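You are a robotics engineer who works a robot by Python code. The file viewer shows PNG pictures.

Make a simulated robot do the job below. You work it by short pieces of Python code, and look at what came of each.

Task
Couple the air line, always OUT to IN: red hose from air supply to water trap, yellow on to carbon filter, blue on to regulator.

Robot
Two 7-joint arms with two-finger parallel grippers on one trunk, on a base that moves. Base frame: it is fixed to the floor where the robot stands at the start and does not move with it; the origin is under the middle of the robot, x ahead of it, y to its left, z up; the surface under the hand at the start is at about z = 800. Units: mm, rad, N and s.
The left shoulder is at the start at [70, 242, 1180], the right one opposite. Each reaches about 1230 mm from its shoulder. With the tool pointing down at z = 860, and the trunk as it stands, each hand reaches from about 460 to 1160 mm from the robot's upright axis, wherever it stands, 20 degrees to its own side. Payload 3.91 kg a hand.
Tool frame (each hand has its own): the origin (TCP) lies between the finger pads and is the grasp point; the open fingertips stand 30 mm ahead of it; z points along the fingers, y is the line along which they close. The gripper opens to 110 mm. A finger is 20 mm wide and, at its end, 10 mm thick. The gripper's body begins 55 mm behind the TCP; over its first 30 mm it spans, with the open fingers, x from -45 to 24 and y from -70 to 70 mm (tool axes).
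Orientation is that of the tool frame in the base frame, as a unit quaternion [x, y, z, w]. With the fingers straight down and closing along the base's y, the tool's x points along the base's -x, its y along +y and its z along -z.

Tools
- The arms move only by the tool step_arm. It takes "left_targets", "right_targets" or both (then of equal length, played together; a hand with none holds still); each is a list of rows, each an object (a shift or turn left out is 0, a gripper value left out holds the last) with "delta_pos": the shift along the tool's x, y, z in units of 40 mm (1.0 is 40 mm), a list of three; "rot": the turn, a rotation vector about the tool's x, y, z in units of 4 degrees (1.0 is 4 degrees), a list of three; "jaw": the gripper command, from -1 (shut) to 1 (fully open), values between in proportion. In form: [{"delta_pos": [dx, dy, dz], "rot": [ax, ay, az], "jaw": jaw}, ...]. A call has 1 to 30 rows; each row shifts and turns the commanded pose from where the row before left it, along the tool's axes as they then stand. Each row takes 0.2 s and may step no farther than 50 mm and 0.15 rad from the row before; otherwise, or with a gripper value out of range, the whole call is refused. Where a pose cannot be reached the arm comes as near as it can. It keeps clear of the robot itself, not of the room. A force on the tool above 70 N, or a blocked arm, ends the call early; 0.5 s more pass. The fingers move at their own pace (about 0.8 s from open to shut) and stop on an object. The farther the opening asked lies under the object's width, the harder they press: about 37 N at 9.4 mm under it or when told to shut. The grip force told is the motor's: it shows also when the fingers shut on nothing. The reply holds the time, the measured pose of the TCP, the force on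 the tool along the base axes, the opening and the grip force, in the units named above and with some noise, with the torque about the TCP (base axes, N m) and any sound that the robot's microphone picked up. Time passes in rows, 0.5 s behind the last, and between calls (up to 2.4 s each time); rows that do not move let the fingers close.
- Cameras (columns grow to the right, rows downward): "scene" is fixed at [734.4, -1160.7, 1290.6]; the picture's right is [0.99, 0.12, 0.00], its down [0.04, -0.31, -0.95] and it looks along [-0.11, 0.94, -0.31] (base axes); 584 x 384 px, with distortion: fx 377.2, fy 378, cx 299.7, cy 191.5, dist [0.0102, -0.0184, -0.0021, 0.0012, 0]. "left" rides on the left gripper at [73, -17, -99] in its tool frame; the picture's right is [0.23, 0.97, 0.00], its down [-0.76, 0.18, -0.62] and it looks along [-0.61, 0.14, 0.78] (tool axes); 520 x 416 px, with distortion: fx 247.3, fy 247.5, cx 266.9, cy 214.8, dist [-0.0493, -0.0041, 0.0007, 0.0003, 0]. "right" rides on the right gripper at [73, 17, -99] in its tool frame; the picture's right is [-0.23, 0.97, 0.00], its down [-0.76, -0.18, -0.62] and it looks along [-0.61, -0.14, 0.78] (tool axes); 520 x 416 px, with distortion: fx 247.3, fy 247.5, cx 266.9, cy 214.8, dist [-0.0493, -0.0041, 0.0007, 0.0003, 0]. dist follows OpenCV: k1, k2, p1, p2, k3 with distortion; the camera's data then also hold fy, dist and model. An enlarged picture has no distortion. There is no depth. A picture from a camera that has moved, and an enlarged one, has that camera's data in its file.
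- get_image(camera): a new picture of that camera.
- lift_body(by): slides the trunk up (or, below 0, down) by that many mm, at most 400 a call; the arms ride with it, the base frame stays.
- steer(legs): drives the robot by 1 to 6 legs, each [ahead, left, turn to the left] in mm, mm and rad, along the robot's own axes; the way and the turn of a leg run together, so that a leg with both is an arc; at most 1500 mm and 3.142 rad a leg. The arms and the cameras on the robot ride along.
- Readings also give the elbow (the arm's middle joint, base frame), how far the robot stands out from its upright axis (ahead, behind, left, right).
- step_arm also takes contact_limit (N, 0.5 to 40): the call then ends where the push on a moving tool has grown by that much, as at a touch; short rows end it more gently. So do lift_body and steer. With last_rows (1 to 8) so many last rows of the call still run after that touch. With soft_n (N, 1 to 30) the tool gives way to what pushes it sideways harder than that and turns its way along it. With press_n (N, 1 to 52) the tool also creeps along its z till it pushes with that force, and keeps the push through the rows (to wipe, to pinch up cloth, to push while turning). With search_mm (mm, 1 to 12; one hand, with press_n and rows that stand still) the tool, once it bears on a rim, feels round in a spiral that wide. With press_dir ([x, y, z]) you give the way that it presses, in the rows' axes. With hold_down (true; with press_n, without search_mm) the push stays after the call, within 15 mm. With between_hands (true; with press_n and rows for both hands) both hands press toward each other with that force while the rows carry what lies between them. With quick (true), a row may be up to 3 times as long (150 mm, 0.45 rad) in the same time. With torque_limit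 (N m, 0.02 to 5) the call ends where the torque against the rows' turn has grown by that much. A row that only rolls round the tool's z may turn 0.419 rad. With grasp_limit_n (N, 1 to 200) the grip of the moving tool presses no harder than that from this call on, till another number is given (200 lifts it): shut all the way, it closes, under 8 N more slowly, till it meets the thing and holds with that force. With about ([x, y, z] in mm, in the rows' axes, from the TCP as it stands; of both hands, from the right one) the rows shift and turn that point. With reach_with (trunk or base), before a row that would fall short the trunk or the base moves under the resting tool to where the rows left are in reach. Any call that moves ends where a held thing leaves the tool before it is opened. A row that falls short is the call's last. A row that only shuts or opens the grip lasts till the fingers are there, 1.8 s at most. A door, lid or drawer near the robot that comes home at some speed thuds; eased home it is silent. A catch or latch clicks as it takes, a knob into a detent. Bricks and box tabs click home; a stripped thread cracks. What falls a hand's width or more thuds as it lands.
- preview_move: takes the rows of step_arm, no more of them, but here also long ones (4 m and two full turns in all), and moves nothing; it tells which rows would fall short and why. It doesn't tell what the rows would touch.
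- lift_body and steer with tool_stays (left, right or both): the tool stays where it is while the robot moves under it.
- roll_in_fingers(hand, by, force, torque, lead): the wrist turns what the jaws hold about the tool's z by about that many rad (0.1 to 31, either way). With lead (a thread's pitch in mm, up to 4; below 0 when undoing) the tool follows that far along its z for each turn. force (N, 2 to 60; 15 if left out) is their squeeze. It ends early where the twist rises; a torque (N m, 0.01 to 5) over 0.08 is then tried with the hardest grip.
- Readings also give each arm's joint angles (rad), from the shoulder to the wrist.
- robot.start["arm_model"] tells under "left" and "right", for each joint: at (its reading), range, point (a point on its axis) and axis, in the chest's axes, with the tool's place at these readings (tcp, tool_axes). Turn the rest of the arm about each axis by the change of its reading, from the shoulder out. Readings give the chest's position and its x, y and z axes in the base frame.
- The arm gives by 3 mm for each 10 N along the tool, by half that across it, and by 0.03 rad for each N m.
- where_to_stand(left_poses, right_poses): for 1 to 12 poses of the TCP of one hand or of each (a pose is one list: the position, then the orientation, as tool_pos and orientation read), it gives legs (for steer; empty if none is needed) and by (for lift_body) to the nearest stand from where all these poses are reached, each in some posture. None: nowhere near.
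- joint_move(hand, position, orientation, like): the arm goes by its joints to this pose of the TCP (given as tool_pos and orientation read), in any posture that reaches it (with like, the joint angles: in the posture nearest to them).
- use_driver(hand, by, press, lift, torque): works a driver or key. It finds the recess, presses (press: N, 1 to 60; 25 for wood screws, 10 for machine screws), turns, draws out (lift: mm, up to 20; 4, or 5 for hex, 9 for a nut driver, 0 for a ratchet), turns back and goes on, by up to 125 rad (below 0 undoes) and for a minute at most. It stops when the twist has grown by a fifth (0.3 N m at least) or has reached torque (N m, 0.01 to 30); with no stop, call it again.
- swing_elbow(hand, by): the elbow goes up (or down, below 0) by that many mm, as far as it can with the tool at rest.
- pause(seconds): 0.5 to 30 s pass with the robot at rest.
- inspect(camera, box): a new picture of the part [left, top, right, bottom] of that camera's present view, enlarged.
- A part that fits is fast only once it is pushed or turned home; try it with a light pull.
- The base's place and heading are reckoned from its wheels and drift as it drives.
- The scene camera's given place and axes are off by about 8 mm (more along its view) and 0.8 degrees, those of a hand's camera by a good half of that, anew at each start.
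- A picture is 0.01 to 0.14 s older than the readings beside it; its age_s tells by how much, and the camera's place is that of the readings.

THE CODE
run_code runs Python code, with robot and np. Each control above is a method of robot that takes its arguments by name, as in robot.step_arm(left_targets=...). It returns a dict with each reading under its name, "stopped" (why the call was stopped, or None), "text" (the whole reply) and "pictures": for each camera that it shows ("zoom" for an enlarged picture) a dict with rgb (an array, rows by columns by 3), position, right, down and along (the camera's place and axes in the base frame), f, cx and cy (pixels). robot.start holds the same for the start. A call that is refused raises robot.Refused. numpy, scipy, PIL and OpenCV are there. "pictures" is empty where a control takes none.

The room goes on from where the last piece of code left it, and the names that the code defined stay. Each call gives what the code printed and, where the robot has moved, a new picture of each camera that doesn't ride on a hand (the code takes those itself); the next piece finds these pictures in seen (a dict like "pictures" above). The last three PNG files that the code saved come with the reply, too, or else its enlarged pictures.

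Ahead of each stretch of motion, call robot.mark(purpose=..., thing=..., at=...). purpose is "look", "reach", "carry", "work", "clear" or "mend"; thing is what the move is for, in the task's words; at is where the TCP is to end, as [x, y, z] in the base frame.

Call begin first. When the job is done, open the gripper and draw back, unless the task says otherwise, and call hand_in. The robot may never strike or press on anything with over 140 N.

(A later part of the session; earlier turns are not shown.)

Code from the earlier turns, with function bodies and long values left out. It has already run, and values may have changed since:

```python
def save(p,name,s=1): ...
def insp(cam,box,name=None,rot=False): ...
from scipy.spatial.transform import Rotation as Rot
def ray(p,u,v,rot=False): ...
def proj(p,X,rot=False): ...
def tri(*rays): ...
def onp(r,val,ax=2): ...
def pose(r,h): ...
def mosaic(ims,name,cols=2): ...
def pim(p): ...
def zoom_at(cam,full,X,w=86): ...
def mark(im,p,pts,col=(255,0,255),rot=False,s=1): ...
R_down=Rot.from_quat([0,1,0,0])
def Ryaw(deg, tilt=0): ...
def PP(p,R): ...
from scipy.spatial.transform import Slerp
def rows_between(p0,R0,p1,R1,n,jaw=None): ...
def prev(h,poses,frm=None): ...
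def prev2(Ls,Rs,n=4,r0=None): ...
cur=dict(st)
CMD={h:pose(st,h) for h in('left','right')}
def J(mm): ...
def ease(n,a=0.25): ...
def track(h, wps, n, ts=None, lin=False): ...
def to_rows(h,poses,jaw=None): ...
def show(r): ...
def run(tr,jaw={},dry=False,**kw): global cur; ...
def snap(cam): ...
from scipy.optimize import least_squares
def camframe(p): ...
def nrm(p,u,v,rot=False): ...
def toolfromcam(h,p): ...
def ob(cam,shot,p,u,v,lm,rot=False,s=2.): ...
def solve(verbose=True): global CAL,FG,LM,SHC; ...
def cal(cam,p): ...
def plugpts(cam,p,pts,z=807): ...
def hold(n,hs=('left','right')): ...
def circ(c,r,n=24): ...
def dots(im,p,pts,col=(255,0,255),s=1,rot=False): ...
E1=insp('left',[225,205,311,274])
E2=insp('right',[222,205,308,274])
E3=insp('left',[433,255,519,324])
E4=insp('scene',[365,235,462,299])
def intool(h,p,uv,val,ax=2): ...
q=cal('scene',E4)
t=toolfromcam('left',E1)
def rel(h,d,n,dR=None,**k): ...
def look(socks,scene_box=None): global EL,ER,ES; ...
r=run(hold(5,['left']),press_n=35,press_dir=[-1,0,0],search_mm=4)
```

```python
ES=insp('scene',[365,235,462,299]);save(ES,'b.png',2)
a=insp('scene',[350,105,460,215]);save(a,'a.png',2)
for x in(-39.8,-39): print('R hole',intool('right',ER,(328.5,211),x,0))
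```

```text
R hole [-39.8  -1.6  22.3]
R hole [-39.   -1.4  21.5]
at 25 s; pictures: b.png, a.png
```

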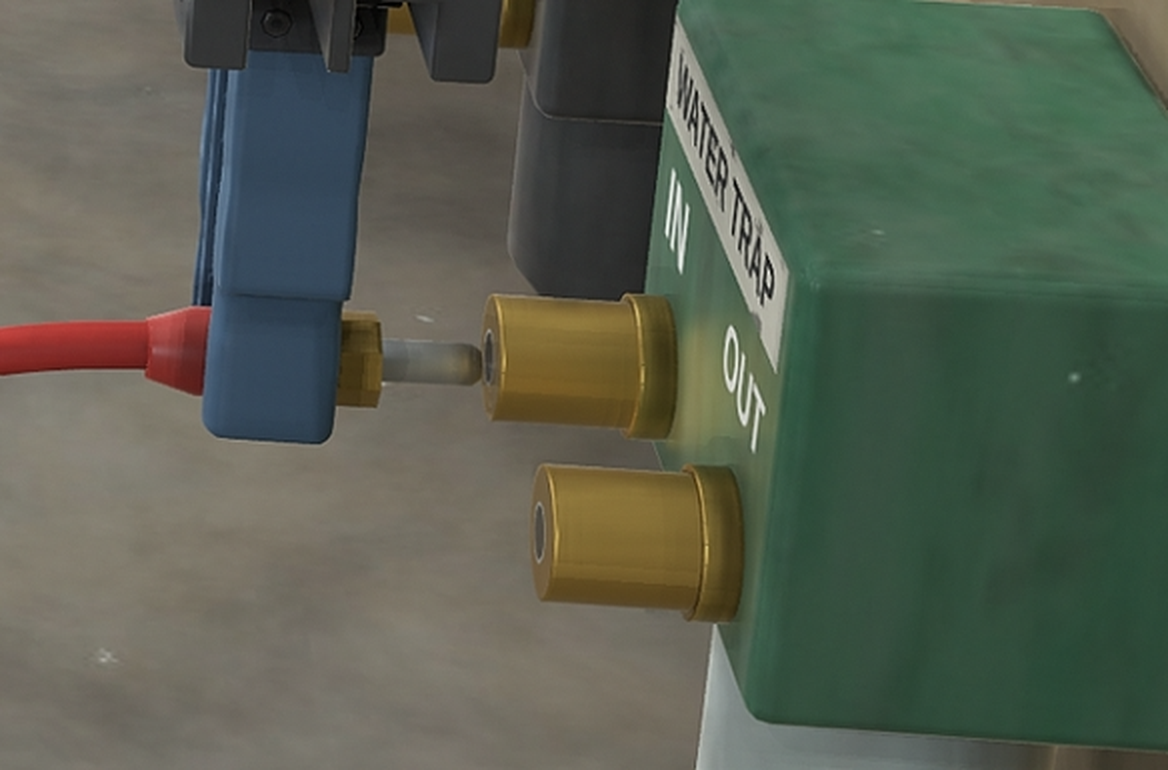

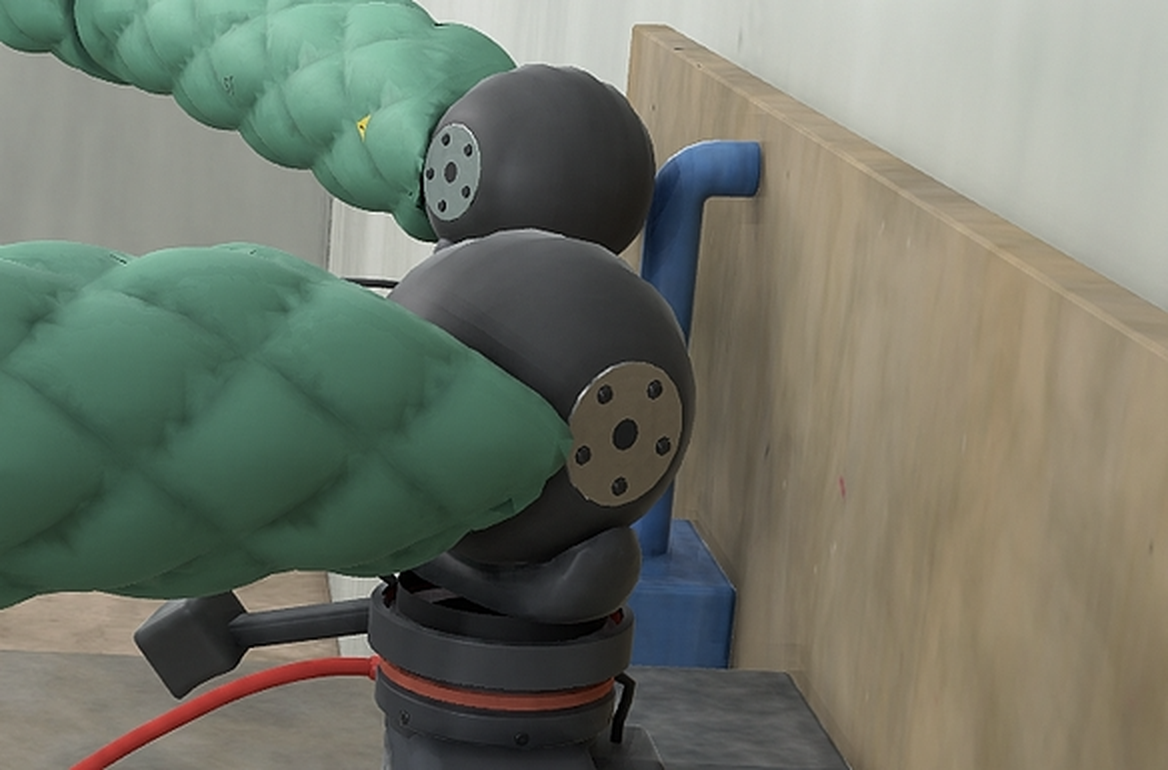

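```python
p,R=CMD['left'];g=p+R.apply([0,0,23]);print(g)
R1=Ryaw(-0.3);sl=Slerp([0,1],Rot.concatenate([R,R1]))
tl=[(g+np.array([-1.0,0,0])*s-sl(s).apply([0,0,23]),sl(s)) for s in ease(4)]
robot.mark(purpose='mend',thing='left hand upright again on the red plug in air supply OUT',at=tl[-1][0].tolist())
r=run({'left':tl,'right':rel('right',[-0.5,-0.7,1.4],4)})
look({'left':'sO','right':'tI'},[365,235,462,299])
```

```text
[848.51360641 -77.53319635 921.58060503]
t 25.7 stopped None {}
left [849.  -77.8 940.4] ypr [-0.69  1.15  0.22] F [-3.3, -1.6, -6.0] T [-0.03, 0.34, -0.02] open 13.4 g 37.4 cmd-meas [-1.5  0.3  4.2]
right [ 826.1 -459.7  940.5] ypr [0.11 0.11 0.34] F [0.2, -0.2, -0.4] T [0.01, -0.02, 0.0] open 13.7 g 36.8 cmd-meas [-1.6  1.2 -1.1]
left [848.8 -77.3 939.5] [-0.62  0.97  0.18]
right [ 822.8 -459.9  940.5] [-0.02  0.06  0.24]
at 26 s; pictures: scene, m.png, b.png
```

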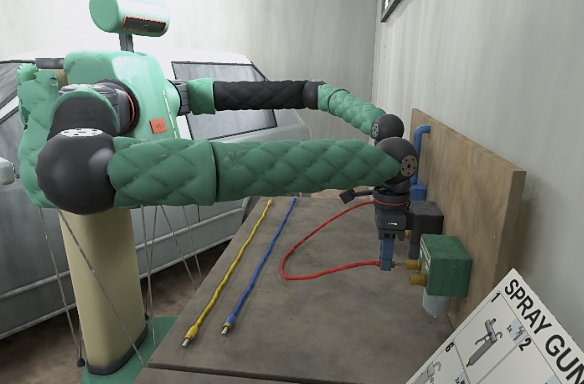

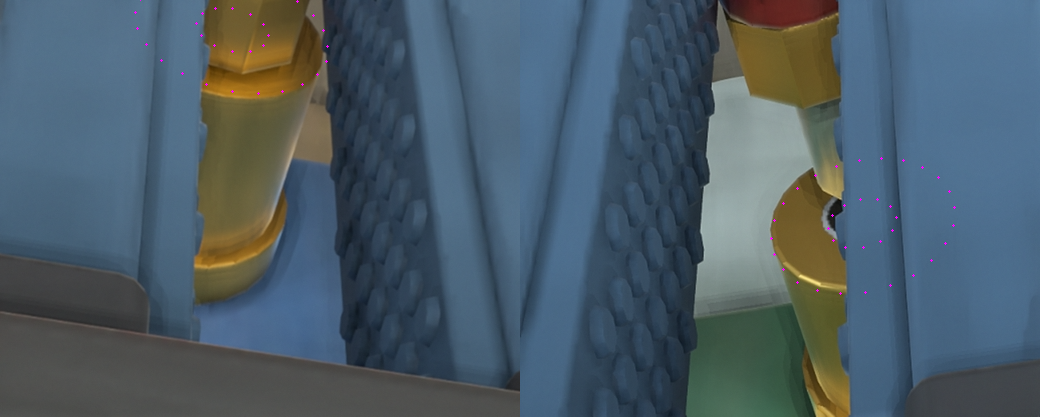

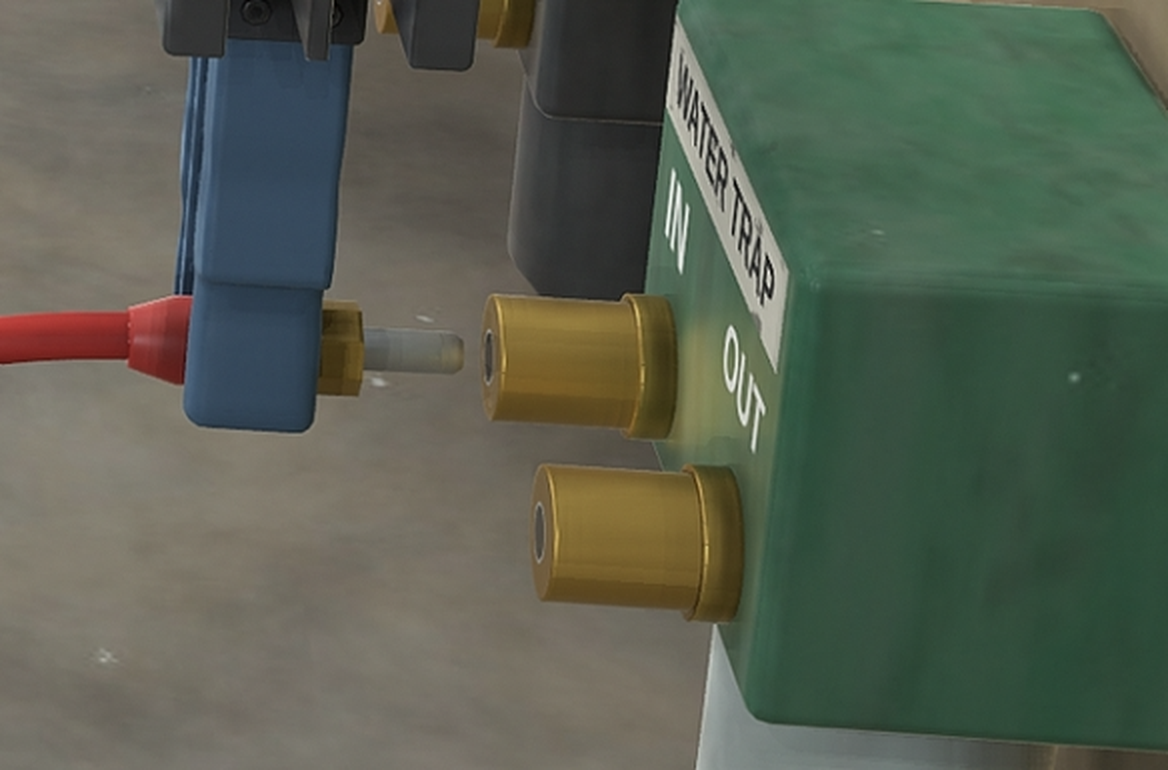

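```python
print('R hole',intool('right',ER,(340,218),-41.5,0))
robot.mark(purpose='work',thing='press red hose plug into water trap IN',at=[847,-460.5,940])
r=run({'right':rel('right',[11,0,-0.3],4,lin=True)},contact_limit=10)
if r['stopped'] is None:
    r=run({'right':rel('right',[14,0,0],7,lin=True)},contact_limit=32)
print(r['text'])
look({'left':'sO','right':'tI'},[365,235,462,299])
```

```text
R hole [-41.5  -0.7  22.8]
t 26.9 stopped None {}
left [849.  -77.8 940.4] ypr [-0.69  1.15  0.22] F [0.0, -3.6, -7.3] T [-0.06, 0.33, -0.06] open 13.4 g 36.5 cmd-meas [-1.5  0.3  4.2]
right [ 835.8 -462.5  939.3] ypr [0.34 0.23 0.46] F [-7.2, 5.5, -0.7] T [0.11, 0.13, 0.19] open 13.7 g 36.9 cmd-meas [-0.3  4.  -0.2]
t 28.7 stopped None {'heard': 'snap'}
left [849.  -77.9 940.6] ypr [-0.57  1.03  0.34] F [-1.4, -1.3, -8.6] T [-0.04, 0.32, -0.01] open 13.4 g 37.2 cmd-meas [-1.5  0.4  4. ]
right [ 847.2 -459.9  940.4] ypr [0.23 0.8  0.35] F [-18.9, 1.9, 3.7] T [0.02, 0.27, 0.04] open 13.7 g 36.9 cmd-meas [ 2.3  1.4 -1.3]
time_s: 28.7
left_tool_pos: [849.0, -77.9, 940.6]
left_orientation: [0.005, 1.0, 0.003, -0.009]
left_ft_force: [-1.4, -1.3, -8.6]
left_ft_torque: [-0.04, 0.32, -0.01]
left_opening: 13.4
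left_gripper_force: 37.2
left_joint angles: [1.613, 0.284, -1.723, 1.428, -1.504, 1.443, -2.016]
left_elbow: [599.4, 356.1, 1204.2]
right_tool_pos: [847.2, -459.9, 940.4]
right_orientation: [-0.002, 1.0, 0.003, -0.007]
right_ft_force: [-18.9, 1.9, 3.7]
right_ft_torque: [0.02, 0.27, 0.04]
right_opening: 13.7
right_gripper_force: 36.9
right_joint angles: [1.489, 1.005, -1.538, 1.538, -1.611, 1.534, -2.613]
right_elbow: [390.4, -676.3, 1161.2]
right joints allow a turn about the tool's z of: [5.585, -0.349]
trunk travel left (down, up): [-632.0, 308.0]
robot x, y, heading: [1.3, 0.9, -0.001]
stands out: [909.0, 270.0, 441.0, 765.0]
chest position: [10.3, -5.2, 1186.3]
chest axes: [[1.0, -0.0002, -0.0095], [0.0002, 1.0, 0.0032], [0.0095, -0.0032, 0.9999]]
heard: snap
left [848.8 -77.2 939.6] [-0.56  0.91  0.21]
right [ 845.6 -461.5  940.6] [0.14 0.78 0.28]
at 29 s; pictures: scene, m.png, b.png
```

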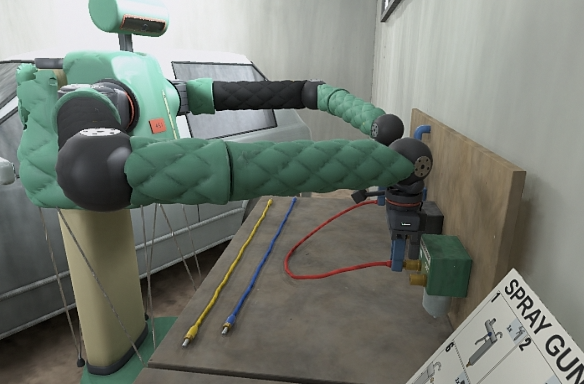

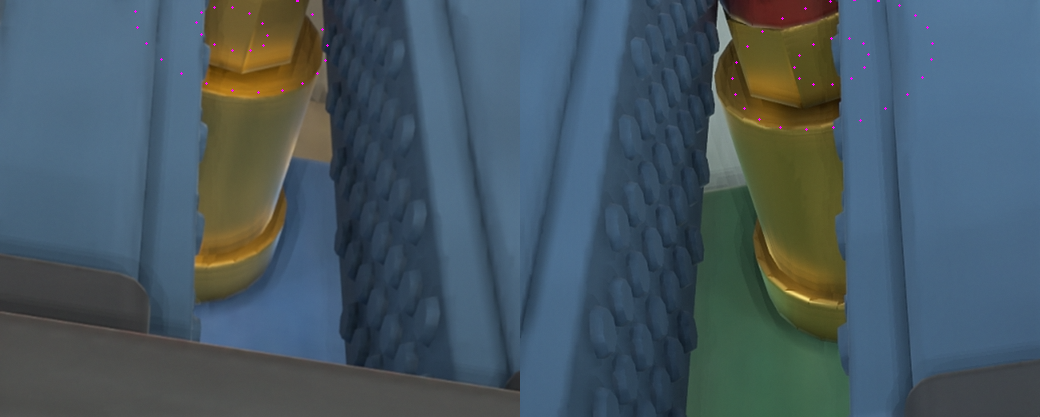

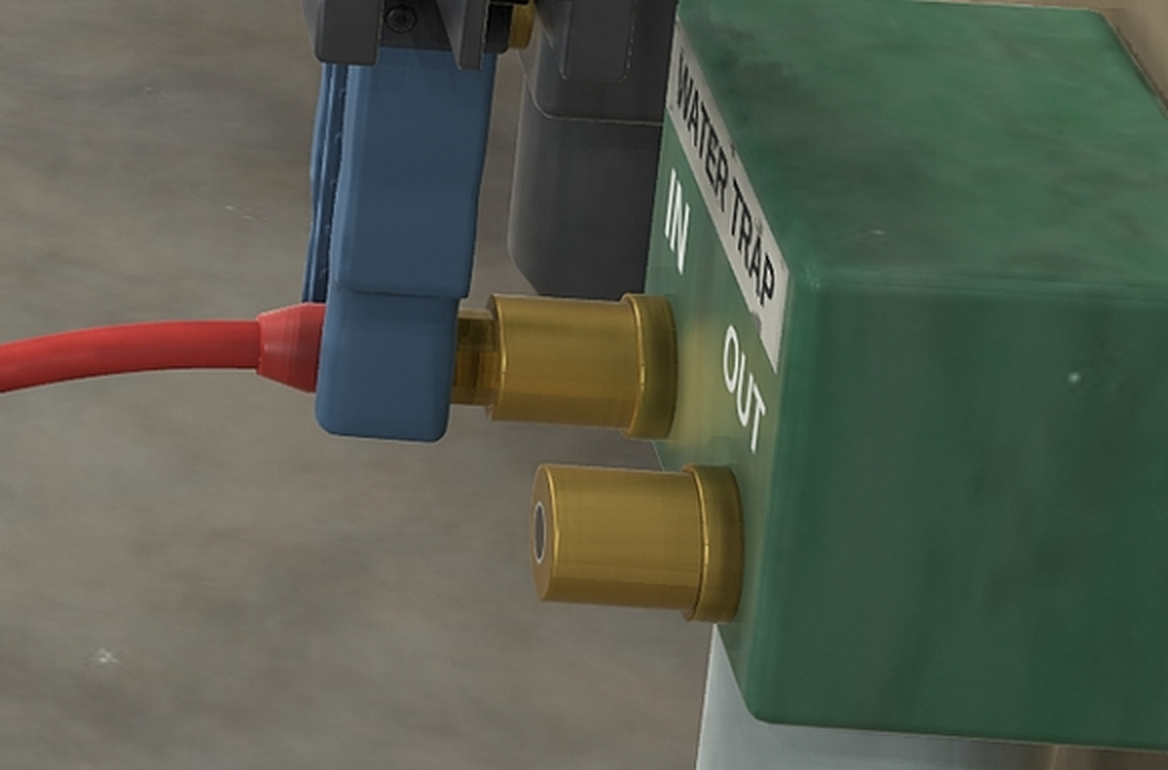

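```python
robot.mark(purpose='work',thing='light pull on both red hose plugs',at=[846,-77.5,940])
r=run({'left':rel('left',[-3,0,-3],3),'right':rel('right',[-7,0,0.5],3)})
look({'left':'sO','right':'tI'})
```

```text
t 29.5 stopped None {}
left [848.8 -77.8 940.4] ypr [-0.57  0.46  0.23] F [8.4, -2.2, -1.8] T [-0.03, 0.04, -0.1] open 13.4 g 37.0 cmd-meas [-4.3  0.3  1.2]
right [ 846.9 -459.8  940. ] ypr [-0.   -0.11  0.23] F [7.2, -2.5, 2.3] T [-0.08, -0.09, -0.09] open 13.7 g 37.0 cmd-meas [-4.4  1.3 -0.4]
left [847.5 -78.4 940.3] [-0.52  0.35  0.26]
right [ 845.4 -460.2  939.1] [-0.11  0.03  0.26]
at 30 s; pictures: scene, m.png
```

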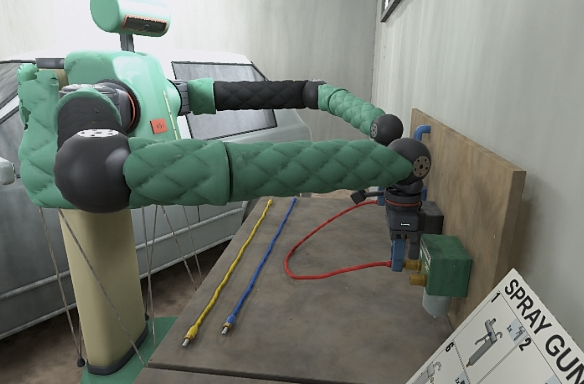

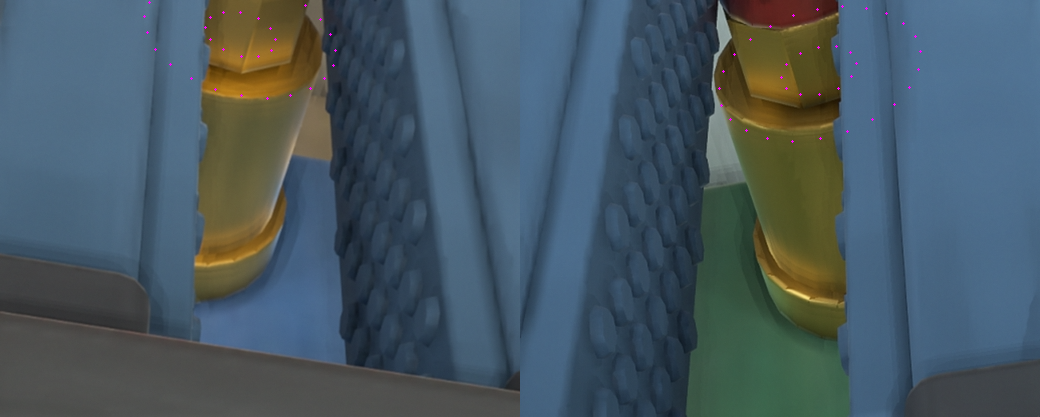

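```python
def release_and_go(tL,tR,n=20):
    tr={};jw={}
    for h,t in(('left',tL),('right',tR)):
        p,R=CMD[h];p1=np.array(t[0],float)
        mid=0.5*(p+p1);mid[2]=1005
        Rm=Slerp([0,1],Rot.concatenate([R,t[1]]))(0.5)
        q=p+[2,0,0]
        CMD[h]=(q,R)
        path=track(h,[(q+[-12,0,45],R),(mid,Rm),t],n,ts=[0,.12,.55,1])
        CMD[h]=(p,R)
        tr[h]=[(q,R),(q,R)]+path;jw[h]=[J(40)]*(n+2)
    return tr,jw
tr,jw=release_and_go(([458.8,178.4,895],Ryaw(89.6)),([455.3,-584,895],Ryaw(-91.5)))
run(tr,jw,dry=True)
robot.mark(purpose='clear',thing='let go of the red hose plugs',at=tr['left'][5][0].tolist())
k=6
run_=lambda a,b:run({h:tr[h][a:b] for h in tr},{h:jw[h][a:b] for h in jw})
r=run_(0,k)
robot.mark(purpose='reach',thing='both plugs of the yellow hose',at=[458.8,178.4,830])
r=run_(k,None)
def hover_look():
    global HL,HR,FL,FR
    FL=snap('left');FR=snap('right')
    HL=insp('left',[217,106,323,191]);HR=insp('right',[210,106,316,191])
    mosaic([pim(x) for x in (HL,HR,FL,FR)],'m.png')
    for h,p in(('left',HL),('right',HR)):
        t=toolfromcam(h,p);print(h,t[0].round(1),(t[1]*R_down.inv()).as_euler('ZYX',degrees=True).round(2))
hover_look()
```

```text
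left_targets 22 41.35804885484278 0.15382369757652048
right_targets 22 35.25064447200158 0.15707469897135232
every row is in reach
t 31.9 stopped None {}
left [832.8 -77.9 986.5] ypr [-0.57  0.46  0.23] F [0.0, 0.7, -0.5] T [-0.01, -0.01, -0.02] open 40.3 g 0.0 cmd-meas [1.  0.4 0.5]
right [ 830.6 -462.2  986.6] ypr [-0.11 -0.11  0.23] F [-0.8, -0.7, 0.1] T [0.02, 0.0, -0.02] open 40.5 g 0.0 cmd-meas [ 1.2  3.7 -1.6]
Traceback (most recent call last):
  File "code25", line 21, in <module>
    r=run_(k,None)
  File "code25", line 18, in <lambda>
    run_=lambda a,b:run({h:tr[h][a:b] for h in tr},{h:jw[h][a:b] for h in jw})
                    ~~~^^^^^^^^^^^^^^^^^^^^^^^^^^^^^^^^^^^^^^^^^^^^^^^^^^^^^^^
  File "code11", line 40, in run
    r=robot.step_arm(**a,**kw);cur=r
Refused: row 5 steps farther than a row can; nothing moved
at 32 s; pictures: scene
```

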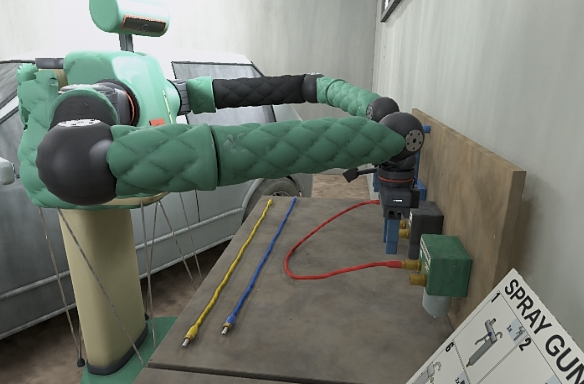

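```python
def onward(tL,tR,n=16):
    tr={}
    for h,t in(('left',tL),('right',tR)):
        p,R=CMD[h];p1=np.array(t[0],float)
        mid=0.5*(p+p1);mid[2]=990
        Rm=Slerp([0,1],Rot.concatenate([R,t[1]]))(0.5)
        tr[h]=track(h,[(mid,Rm),t],n,ts=[0,.5,1])
    return tr
tr=onward(([458.8,178.4,895],Ryaw(89.6)),([455.3,-584,895],Ryaw(-91.5)))
run(tr,dry=True)
robot.mark(purpose='reach',thing='both plugs of the yellow hose',at=[458.8,178.4,830])
r=run(tr)
def hover_look():
    global HL,HR,FL,FR
    FL=snap('left');FR=snap('right')
    HL=insp('left',[217,106,323,191]);HR=insp('right',[210,106,316,191])
    mosaic([pim(x) for x in (HL,HR,FL,FR)],'m.png')
    for h,p in(('left',HL),('right',HR)):
        t=toolfromcam(h,p);print(h,t[0].round(1),(t[1]*R_down.inv()).as_euler('ZYX',degrees=True).round(2))
hover_look()
```

```text
left_targets 16 40.307080936783144 0.12451447373557549
right_targets 16 36.295869425455926 0.12714603658426954
every row is in reach
t 36.4 stopped None {}
left [459.1 178.3 897.7] ypr [89.19 -0.16  0.16] F [0.0, 0.4, 0.2] T [0.01, 0.03, 0.0] open 40.3 g 0.1 cmd-meas [-0.3  0.1 -2.7]
right [ 454.3 -586.1  897.5] ypr [-91.46   0.32  -0.  ] F [0.2, -0.2, 0.2] T [0.03, 0.03, -0.01] open 40.5 g 0.1 cmd-meas [ 1.   2.1 -2.5]
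left [458.8 178.1 895.4] [ 8.923e+01 -7.000e-02  5.000e-02]
right [ 454.1 -585.8  897.3] [-9.152e+01  4.000e-01  3.000e-02]
at 36 s; pictures: scene, m.png
```

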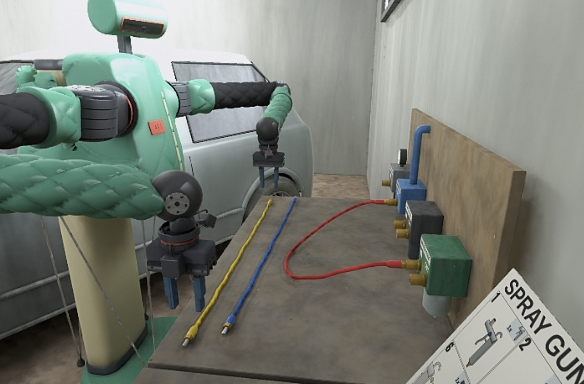

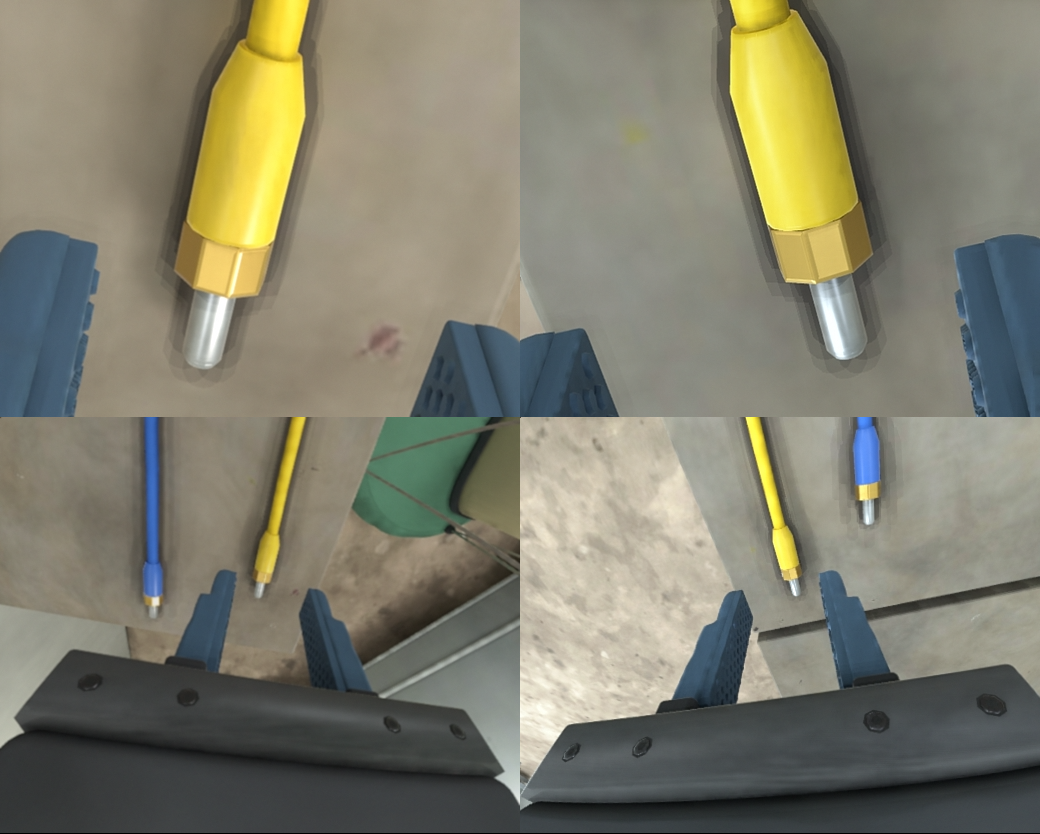

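```python
XL,dL=plugpts('left',HL,[(204,351),(217.5,283),(230,232.5),(259,103.5),(274,48)])
XR,dR=plugpts('right',HR,[(323,341),(308.5,267.5),(295,215),(259.5,79),(242,20)])
BLz=insp('left',[110,135,216,220]);BRz=insp('right',[295,10,420,110])
def grasp(XL,dL,XR,dR,thing,z=830.3):
    tr={}
    for h,X,d,p in(('left',XL,dL,HL),('right',XR,dR,HR)):
        t=toolfromcam(h,p)
        CMD[h]=(np.r_[t[0][:2],(t[0][2]+pose(cur,h)[0][2])/2],t[1])
        g=X[1]-19*d;g[2]=z
        tr[h]=track(h,[(g,Ryaw(np.degrees(np.arctan2(d[1],d[0]))))],6);print(h,g)
    jw=[J(x) for x in [38,35,32,32,32,32]]
    robot.mark(purpose='reach',thing=thing,at=tr['left'][-1][0].tolist())
    r=run(tr,{'left':jw,'right':jw})
    if r['stopped'] is None and max(abs(r['left_ft_force'][2]),abs(r['right_ft_force'][2]))<8:
        r=run(hold(1),{'left':-1,'right':-1})
    global GL,GR
    GL=insp('left',[217,150,323,235]);GR=insp('right',[210,150,316,235])
    for h,p,X in(('left',GL,XL),('right',GR,XR)):
        t=toolfromcam(h,p);print(h,t[0].round(1),'tip in tool',t[1].inv().apply(X[0]-(t[0]+pose(cur,h)[0])/2).round(1))
grasp(XL,dL,XR,dR,'both plugs of the yellow hose')
mosaic([pim(x) for x in (GL,GR,BLz,BRz)],'m.png')
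```

```text
left [[459.8, 212.5, 807.0], [460.2, 199.0, 807.0], [460.0, 189.6, 807.0], [460.1, 167.8, 807.0], [459.8, 159.2, 807.0]] heading 90.0 s [  0.  -13.5 -22.9 -44.7 -53.3]
right [[454.7, -617.2, 807.0], [455.6, -603.4, 807.0], [455.7, -594.1, 807.0], [455.8, -572.2, 807.0], [455.5, -563.6, 807.0]] heading -90.7 s [  0.  -13.8 -23.1 -45.  -53.6]
left [460.19211627 180.00000164 830.3       ]
right [ 455.84285188 -584.40155209  830.3       ]
t 38.5 stopped None {}
left [460.8 179.3 831.1] ypr [ 9.016e+01 -8.000e-02  2.400e-01] F [0.4, 0.2, 0.1] T [0.02, 0.01, 0.02] open 32.7 g 0.0 cmd-meas [-0.6  0.7 -0.8]
right [ 456.2 -584.2  830.2] ypr [-90.97  -0.    -0.16] F [-0.3, 0.6, -0.3] T [-0.03, -0.01, -0.01] open 32.5 g 0.6 cmd-meas [-0.4 -0.2  0.1]
t 39.3 stopped None {}
left [461.2 179.5 830.7] ypr [90.24 -0.32  0.32] F [0.0, 0.3, -0.2] T [-0.03, -0.06, 0.0] open 14.5 g 37.3 cmd-meas [-1.   0.5 -0.4]
right [ 456.3 -584.3  830.2] ypr [-90.97  -0.    -0.16] F [0.6, 0.4, 3.0] T [-0.03, -0.03, -0.04] open 14.6 g 37.1 cmd-meas [-0.5 -0.1  0.1]
left [459.8 180.4 828.9] tip in tool [-32.5   0.4  22.8]
right [ 454.  -584.3  829.9] tip in tool [-33.    0.3  23. ]
at 39 s; pictures: scene, m.png
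```

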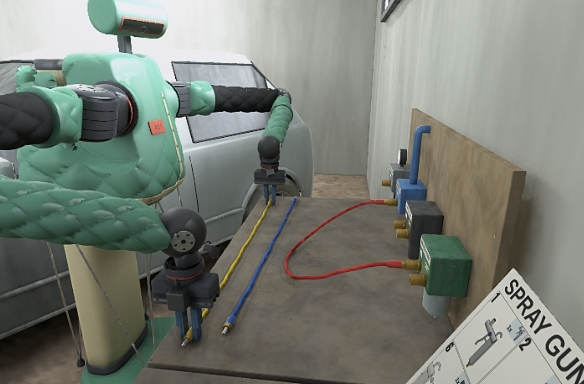

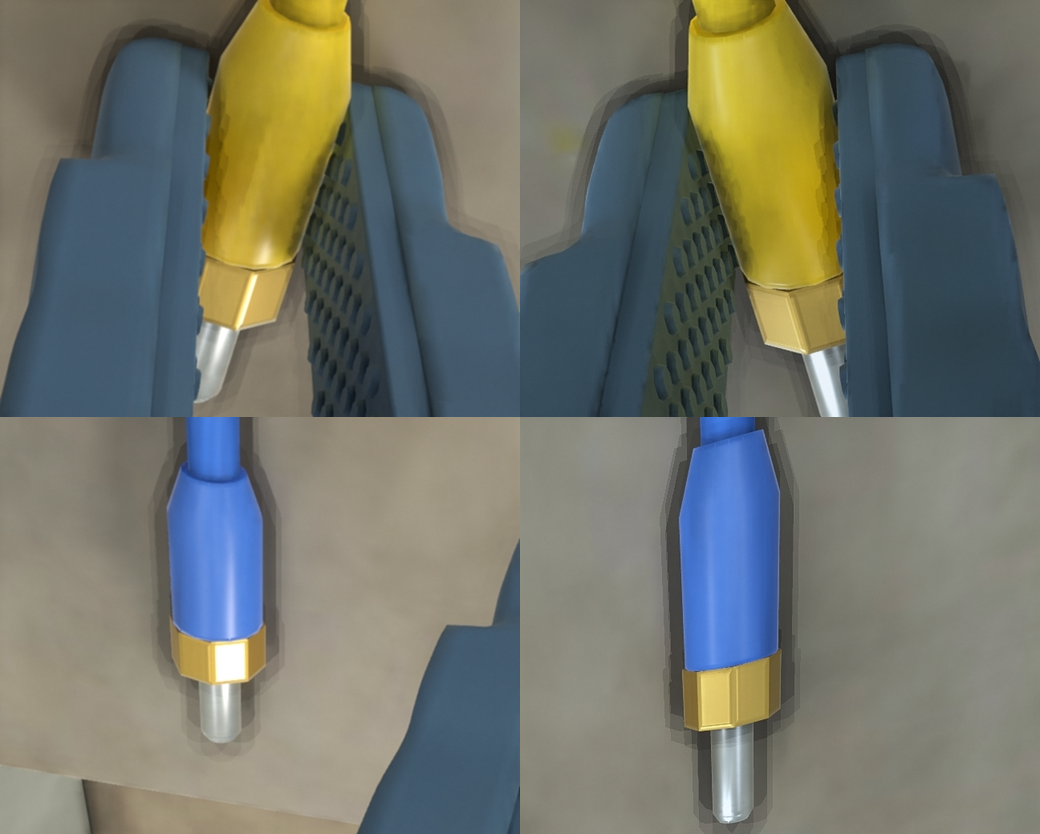

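```python
pL=[819,-249.4,939.8];pR=[818.5,-516.7,939.8]
n=29;ts=[0,.2,.48,.74,1]
tr={'left':track('left',[([468,115,955],Ryaw(80)),([585,-110,1105],Ryaw(42)),([775,-240,1095],Ryaw(6)),(pL,Ryaw(0))],n,ts=ts),
    'right':track('right',[([465,-568,955],Ryaw(-81)),([585,-540,1105],Ryaw(-42)),([775,-520,1095],Ryaw(-6)),(pR,Ryaw(0))],n,ts=ts)}
run(tr,dry=True)
print([round(np.linalg.norm(a[0]-b[0])) for a,b in zip(tr['left'],tr['right'])])
def within(tr):
    return all(np.linalg.norm(x['delta_pos'])*40<49.5 and np.radians(np.linalg.norm(x['rot'])*4)<0.149 for h in tr for x in to_rows(h,tr[h]))
if within(tr):
    robot.mark(purpose='carry',thing='yellow hose to water trap OUT and carbon filter IN',at=pR)
    r=run(tr)
    look({'left':'cI','right':'tO'},[365,245,462,309])
```

```text
left_targets 29 53.90683359119119 0.12911331482118774
right_targets 29 39.4915467355447 0.1289312254494177
every row is in reach
[762, 759, 753, 745, 734, 718, 698, 674, 641, 600, 555, 509, 467, 431, 399, 367, 335, 309, 289, 280, 276, 273, 271, 269, 268, 268, 267, 267, 267]
at 39 s; pictures: scene
```

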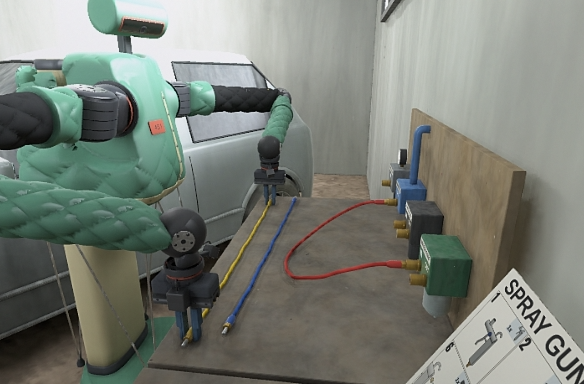

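```python
n=30;ts=[0,.18,.5,.78,1]
tr={'left':track('left',[([468,112,955],Ryaw(80)),([585,-110,1105],Ryaw(42)),([775,-240,1095],Ryaw(6)),(pL,Ryaw(0))],n,ts=ts),
    'right':track('right',[([465,-566,955],Ryaw(-81)),([585,-540,1105],Ryaw(-42)),([775,-520,1095],Ryaw(-6)),(pR,Ryaw(0))],n,ts=ts)}
run(tr,dry=True)
if within(tr):
    robot.mark(purpose='carry',thing='yellow hose to water trap OUT and carbon filter IN',at=pR)
    r=run(tr)
    look({'left':'cI','right':'tO'},[365,245,462,309])
```

```text
left_targets 30 43.99601134403062 0.1152670760279332
right_targets 30 34.679130932086906 0.11517458838494486
every row is in reach
t 46.3 stopped None {}
left [ 821.  -248.9  938. ] ypr [0.23 0.23 0.12] F [0.8, 0.5, -0.3] T [-0.01, 0.0, -0.03] open 14.5 g 37.6 cmd-meas [-2.  -0.5  1.8]
right [ 820.4 -518.5  938.9] ypr [-0.34  0.23 -0.34] F [-0.2, -0.6, -1.3] T [0.02, 0.0, 0.02] open 14.6 g 36.5 cmd-meas [-1.9  1.8  0.9]
left [ 820.3 -247.4  937.8] [ 0.29  0.31 -0.01]
right [ 817.7 -518.   938.6] [-0.42  0.25 -0.35]
at 46 s; pictures: scene, m.png, b.png
```

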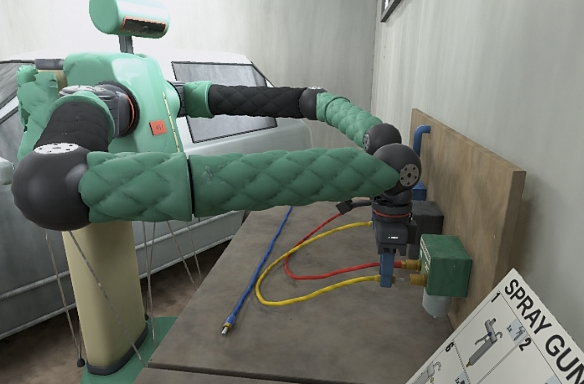

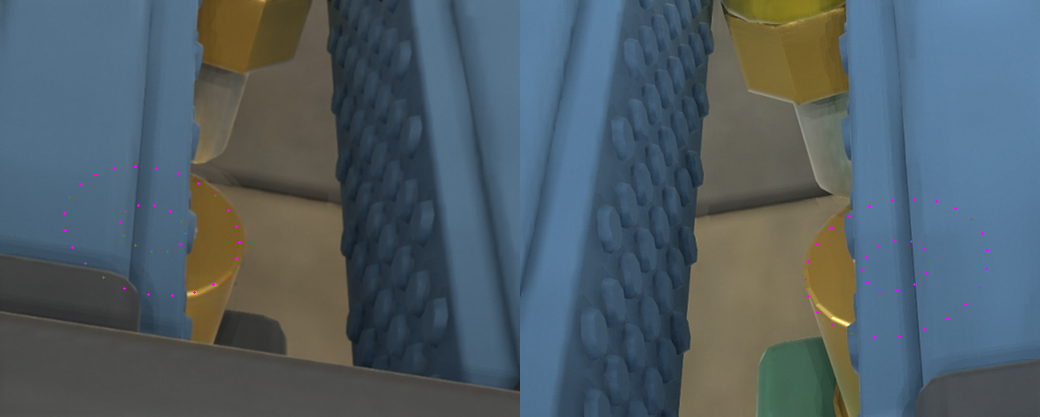

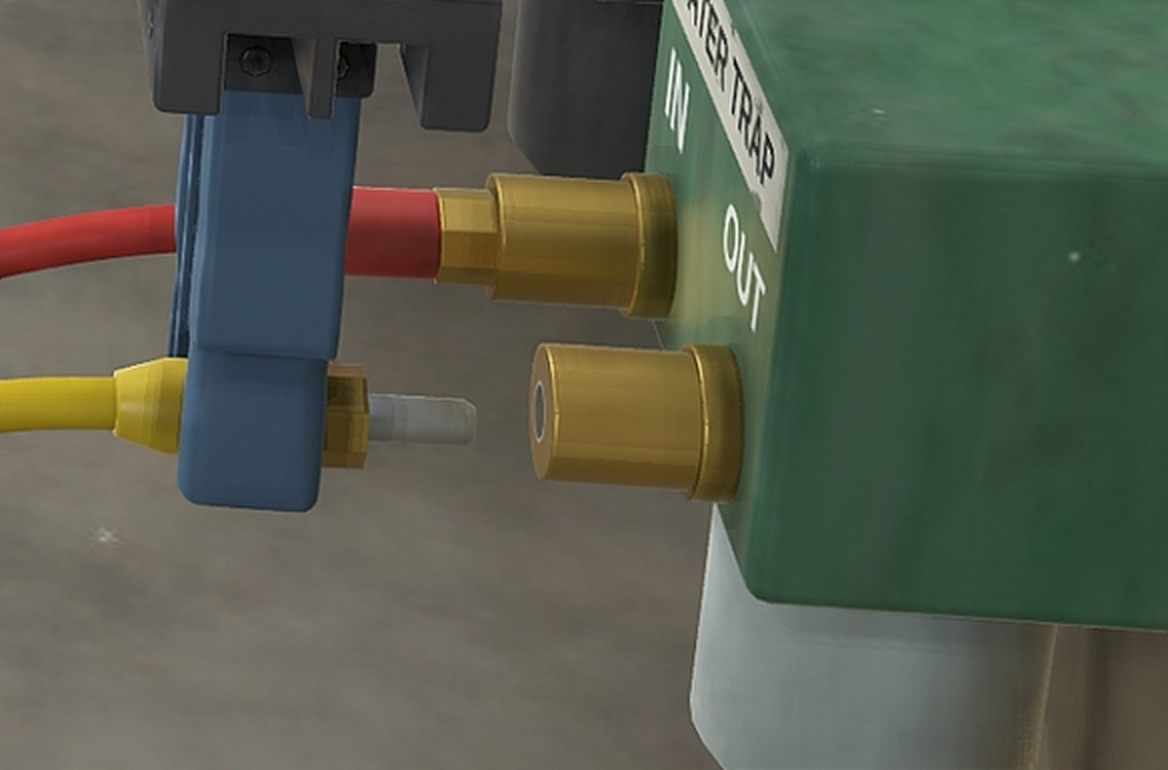

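```python
def offs(h,p,rim,tip,sock,tipx,r_=10.1):
    t=toolfromcam(h,p);tp=(t[0]+pose(cur,h)[0]-[1,0,0])/2
    q=cal(h,p);sh=tp-t[0]
    Y=np.array([onp(ray(q,*u),LM[sock][0]-0.5-sh[0],0) for u in rim])
    c=least_squares(lambda c:np.linalg.norm(Y[:,1:]-c,axis=1)-r_,LM[sock][1:]).x
    T=t[0]+t[1].apply(intool(h,p,tip,tipx,0))
    print(h,'tip in tool',intool(h,p,tip,tipx,0),'tip',T.round(1),'hole',c.round(1),'move y,z',(c-T[1:]).round(1),'gap',round(Y[0,0]-T[0]-3,1),'| by readings',(LM[sock][1:]-(T+sh)[1:]).round(1))
    return c-T[1:]
oL=offs('left',EL,[(200,176),(228,202),(244,240),(236,266),(215,286),(190,293)],(201,140),'cI',-34)
oR=offs('right',ER,[(325,207),(300,232),(285,272),(293,300),(310,316),(330,325)],(325,169),'tO',-34)
q=cal('scene',ES);print(onp(ray(q,238,210.5),-518,1),onp(ray(q,269.5,206),-516.7,1))
save(snap('scene'),'a.png',2)
```

```text
left tip in tool [-34.    0.6  22.7] tip [ 854.1 -246.6  914.9] hole [-248.7  915.9] move y,z [-2.1  1. ] gap 9.6 | by readings [-1.8  1.1]
right tip in tool [-34.   -0.7  22.5] tip [ 851.6 -519.1  915.9] hole [-516.4  916.4] move y,z [2.7 0.4] gap 10.2 | by readings [2.6 0.3]
[ 855.  -518.   915.7] [ 864.6 -516.7  917.2]
at 46 s; pictures: a.png
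```

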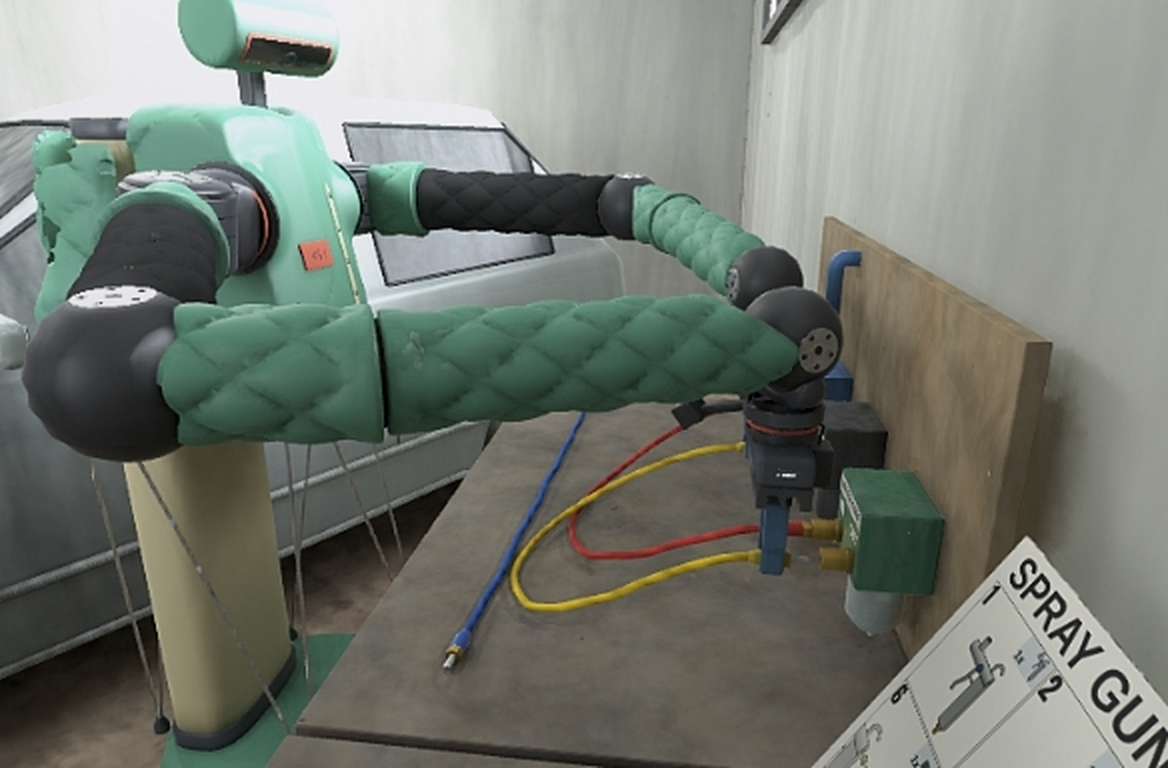

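```python
robot.mark(purpose='carry',thing='yellow hose plugs to the mouths of water trap OUT and carbon filter IN',at=[826,-515.8,939.6])
r=run({'left':rel('left',[6,-2.0,1.0],2,Rot.from_euler('z',-0.2,degrees=True)),'right':rel('right',[6.5,2.3,0.9],2,Rot.from_euler('z',0.3,degrees=True))})
look({'left':'cI','right':'tO'},[365,245,462,309])
```

```text
t 47.1 stopped None {}
left [ 826.4 -251.1  940.2] ypr [0.23 0.23 0.12] F [-0.2, -0.3, 0.0] T [0.01, 0.0, 0.0] open 14.5 g 36.8 cmd-meas [-1.4 -0.3  0.6]
right [ 826.6 -515.1  940.1] ypr [ 0.23  0.34 -0.23] F [-0.3, 0.0, 0.0] T [-0.01, -0.01, 0.0] open 14.6 g 36.5 cmd-meas [-1.6  0.7  0.6]
left [ 825.5 -249.2  939.3] [0.37 0.38 0.07]
right [ 825.5 -516.4  938.6] [ 0.15  0.27 -0.22]
at 47 s; pictures: scene, m.png, b.png
```

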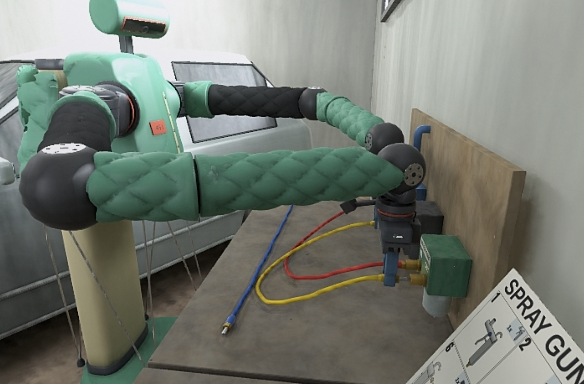

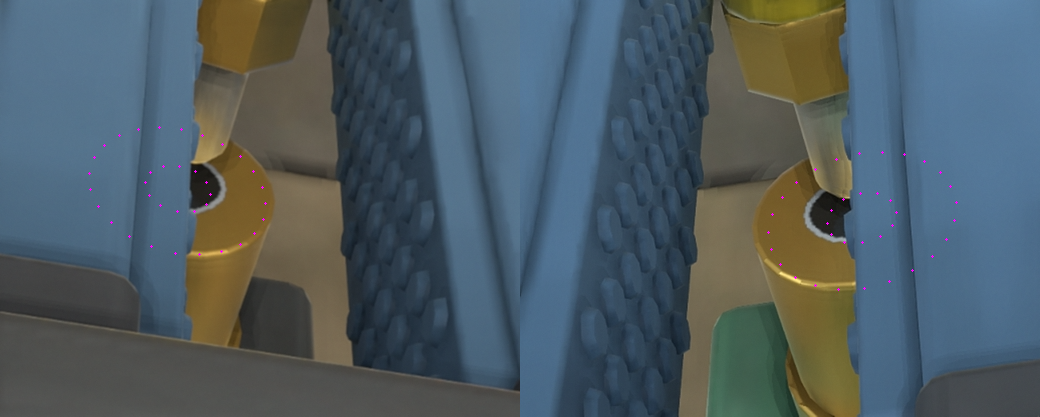

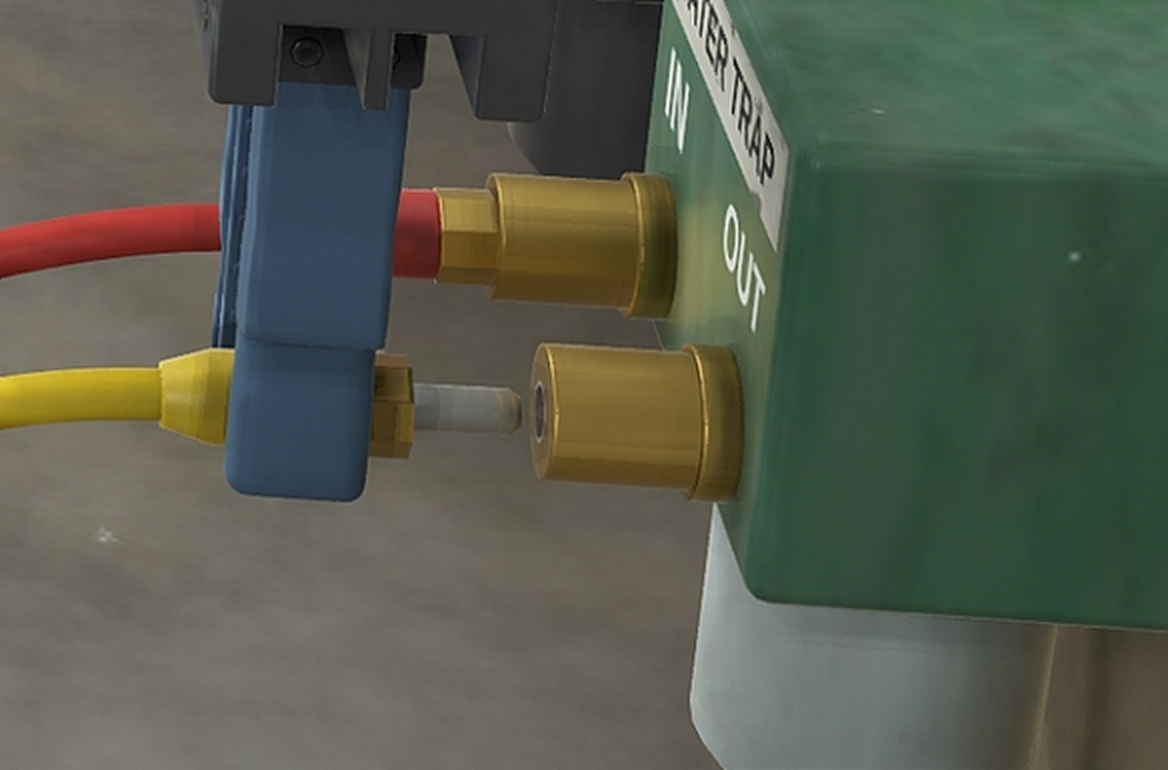

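```python
oL=offs('left',EL,[(236,141),(262,168),(274,203),(262,232),(235,250),(200,256)],(201,140),'cI',-34)
oR=offs('right',ER,[(285,160),(250,185),(234,222),(246,258),(280,280),(320,288)],(325,169),'tO',-34)
print(intool('right',ER,(324,213),-39.8,0))
def push(h,o,gap,thing):
    robot.mark(purpose='work',thing=thing,at=(CMD[h][0]+[gap+16,o[0],o[1]]).tolist())
    p,R=CMD[h];c=np.array([0,o[0],o[1]])
    T=[(p+c+[x,0,0],R) for x in (1.0,3.5,6,8.5,gap+7.5)]
    r=run({h:T},contact_limit=12)
    if r['stopped'] is None:
        r=run({h:rel(h,[13.5,0,0],7,lin=True)},contact_limit=32)
    return r
r=push('right',[-1.2,0.3],3,'press yellow hose plug into water trap OUT')
look({'left':'cI','right':'tO'},[365,245,462,309])
```

```text
left tip in tool [-34.    0.6  22.7] tip [ 859.4 -248.4  916.4] hole [-248.2  916. ] move y,z [ 0.1 -0.4] gap 4.3 | by readings [ 0.1 -0.7]
right tip in tool [-34.   -0.7  22.5] tip [ 859.4 -517.1  916. ] hole [-518.2  915.8] move y,z [-1.1 -0.1] gap 3.2 | by readings [-0.3 -0.3]
[-39.8  -2.   22.2]
t 48.5 stopped None {}
left [ 826.  -250.5  940.3] ypr [0.23 0.23 0.12] F [0.1, -0.1, -1.1] T [-0.03, 0.02, 0.03] open 14.5 g 37.2 cmd-meas [-1.  -0.9  0.5]
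right [ 835.2 -516.4  940.1] ypr [ 0.11  0.34 -0.23] F [-7.0, -0.1, 2.3] T [0.02, 0.02, 0.01] open 14.6 g 37.0 cmd-meas [0.3 0.8 0.9]
t 50.1 stopped None {}
left [ 825.8 -250.7  940.6] ypr [0.11 0.23 0.  ] F [-0.4, -0.1, 0.6] T [-0.01, -0.01, -0.01] open 14.5 g 37.0 cmd-meas [-0.8 -0.7  0.2]
right [ 843.4 -515.8  939.7] ypr [ 0.23  1.15 -0.11] F [-27.8, 1.4, 5.6] T [0.07, 0.6, 0.01] open 14.6 g 37.5 cmd-meas [5.6 0.2 1.3]
left [ 824.6 -250.4  940.3] [ 0.29  0.29 -0.03]
right [ 843.  -516.5  939.1] [ 0.09  1.12 -0.09]
at 50 s; pictures: scene, m.png, b.png
```

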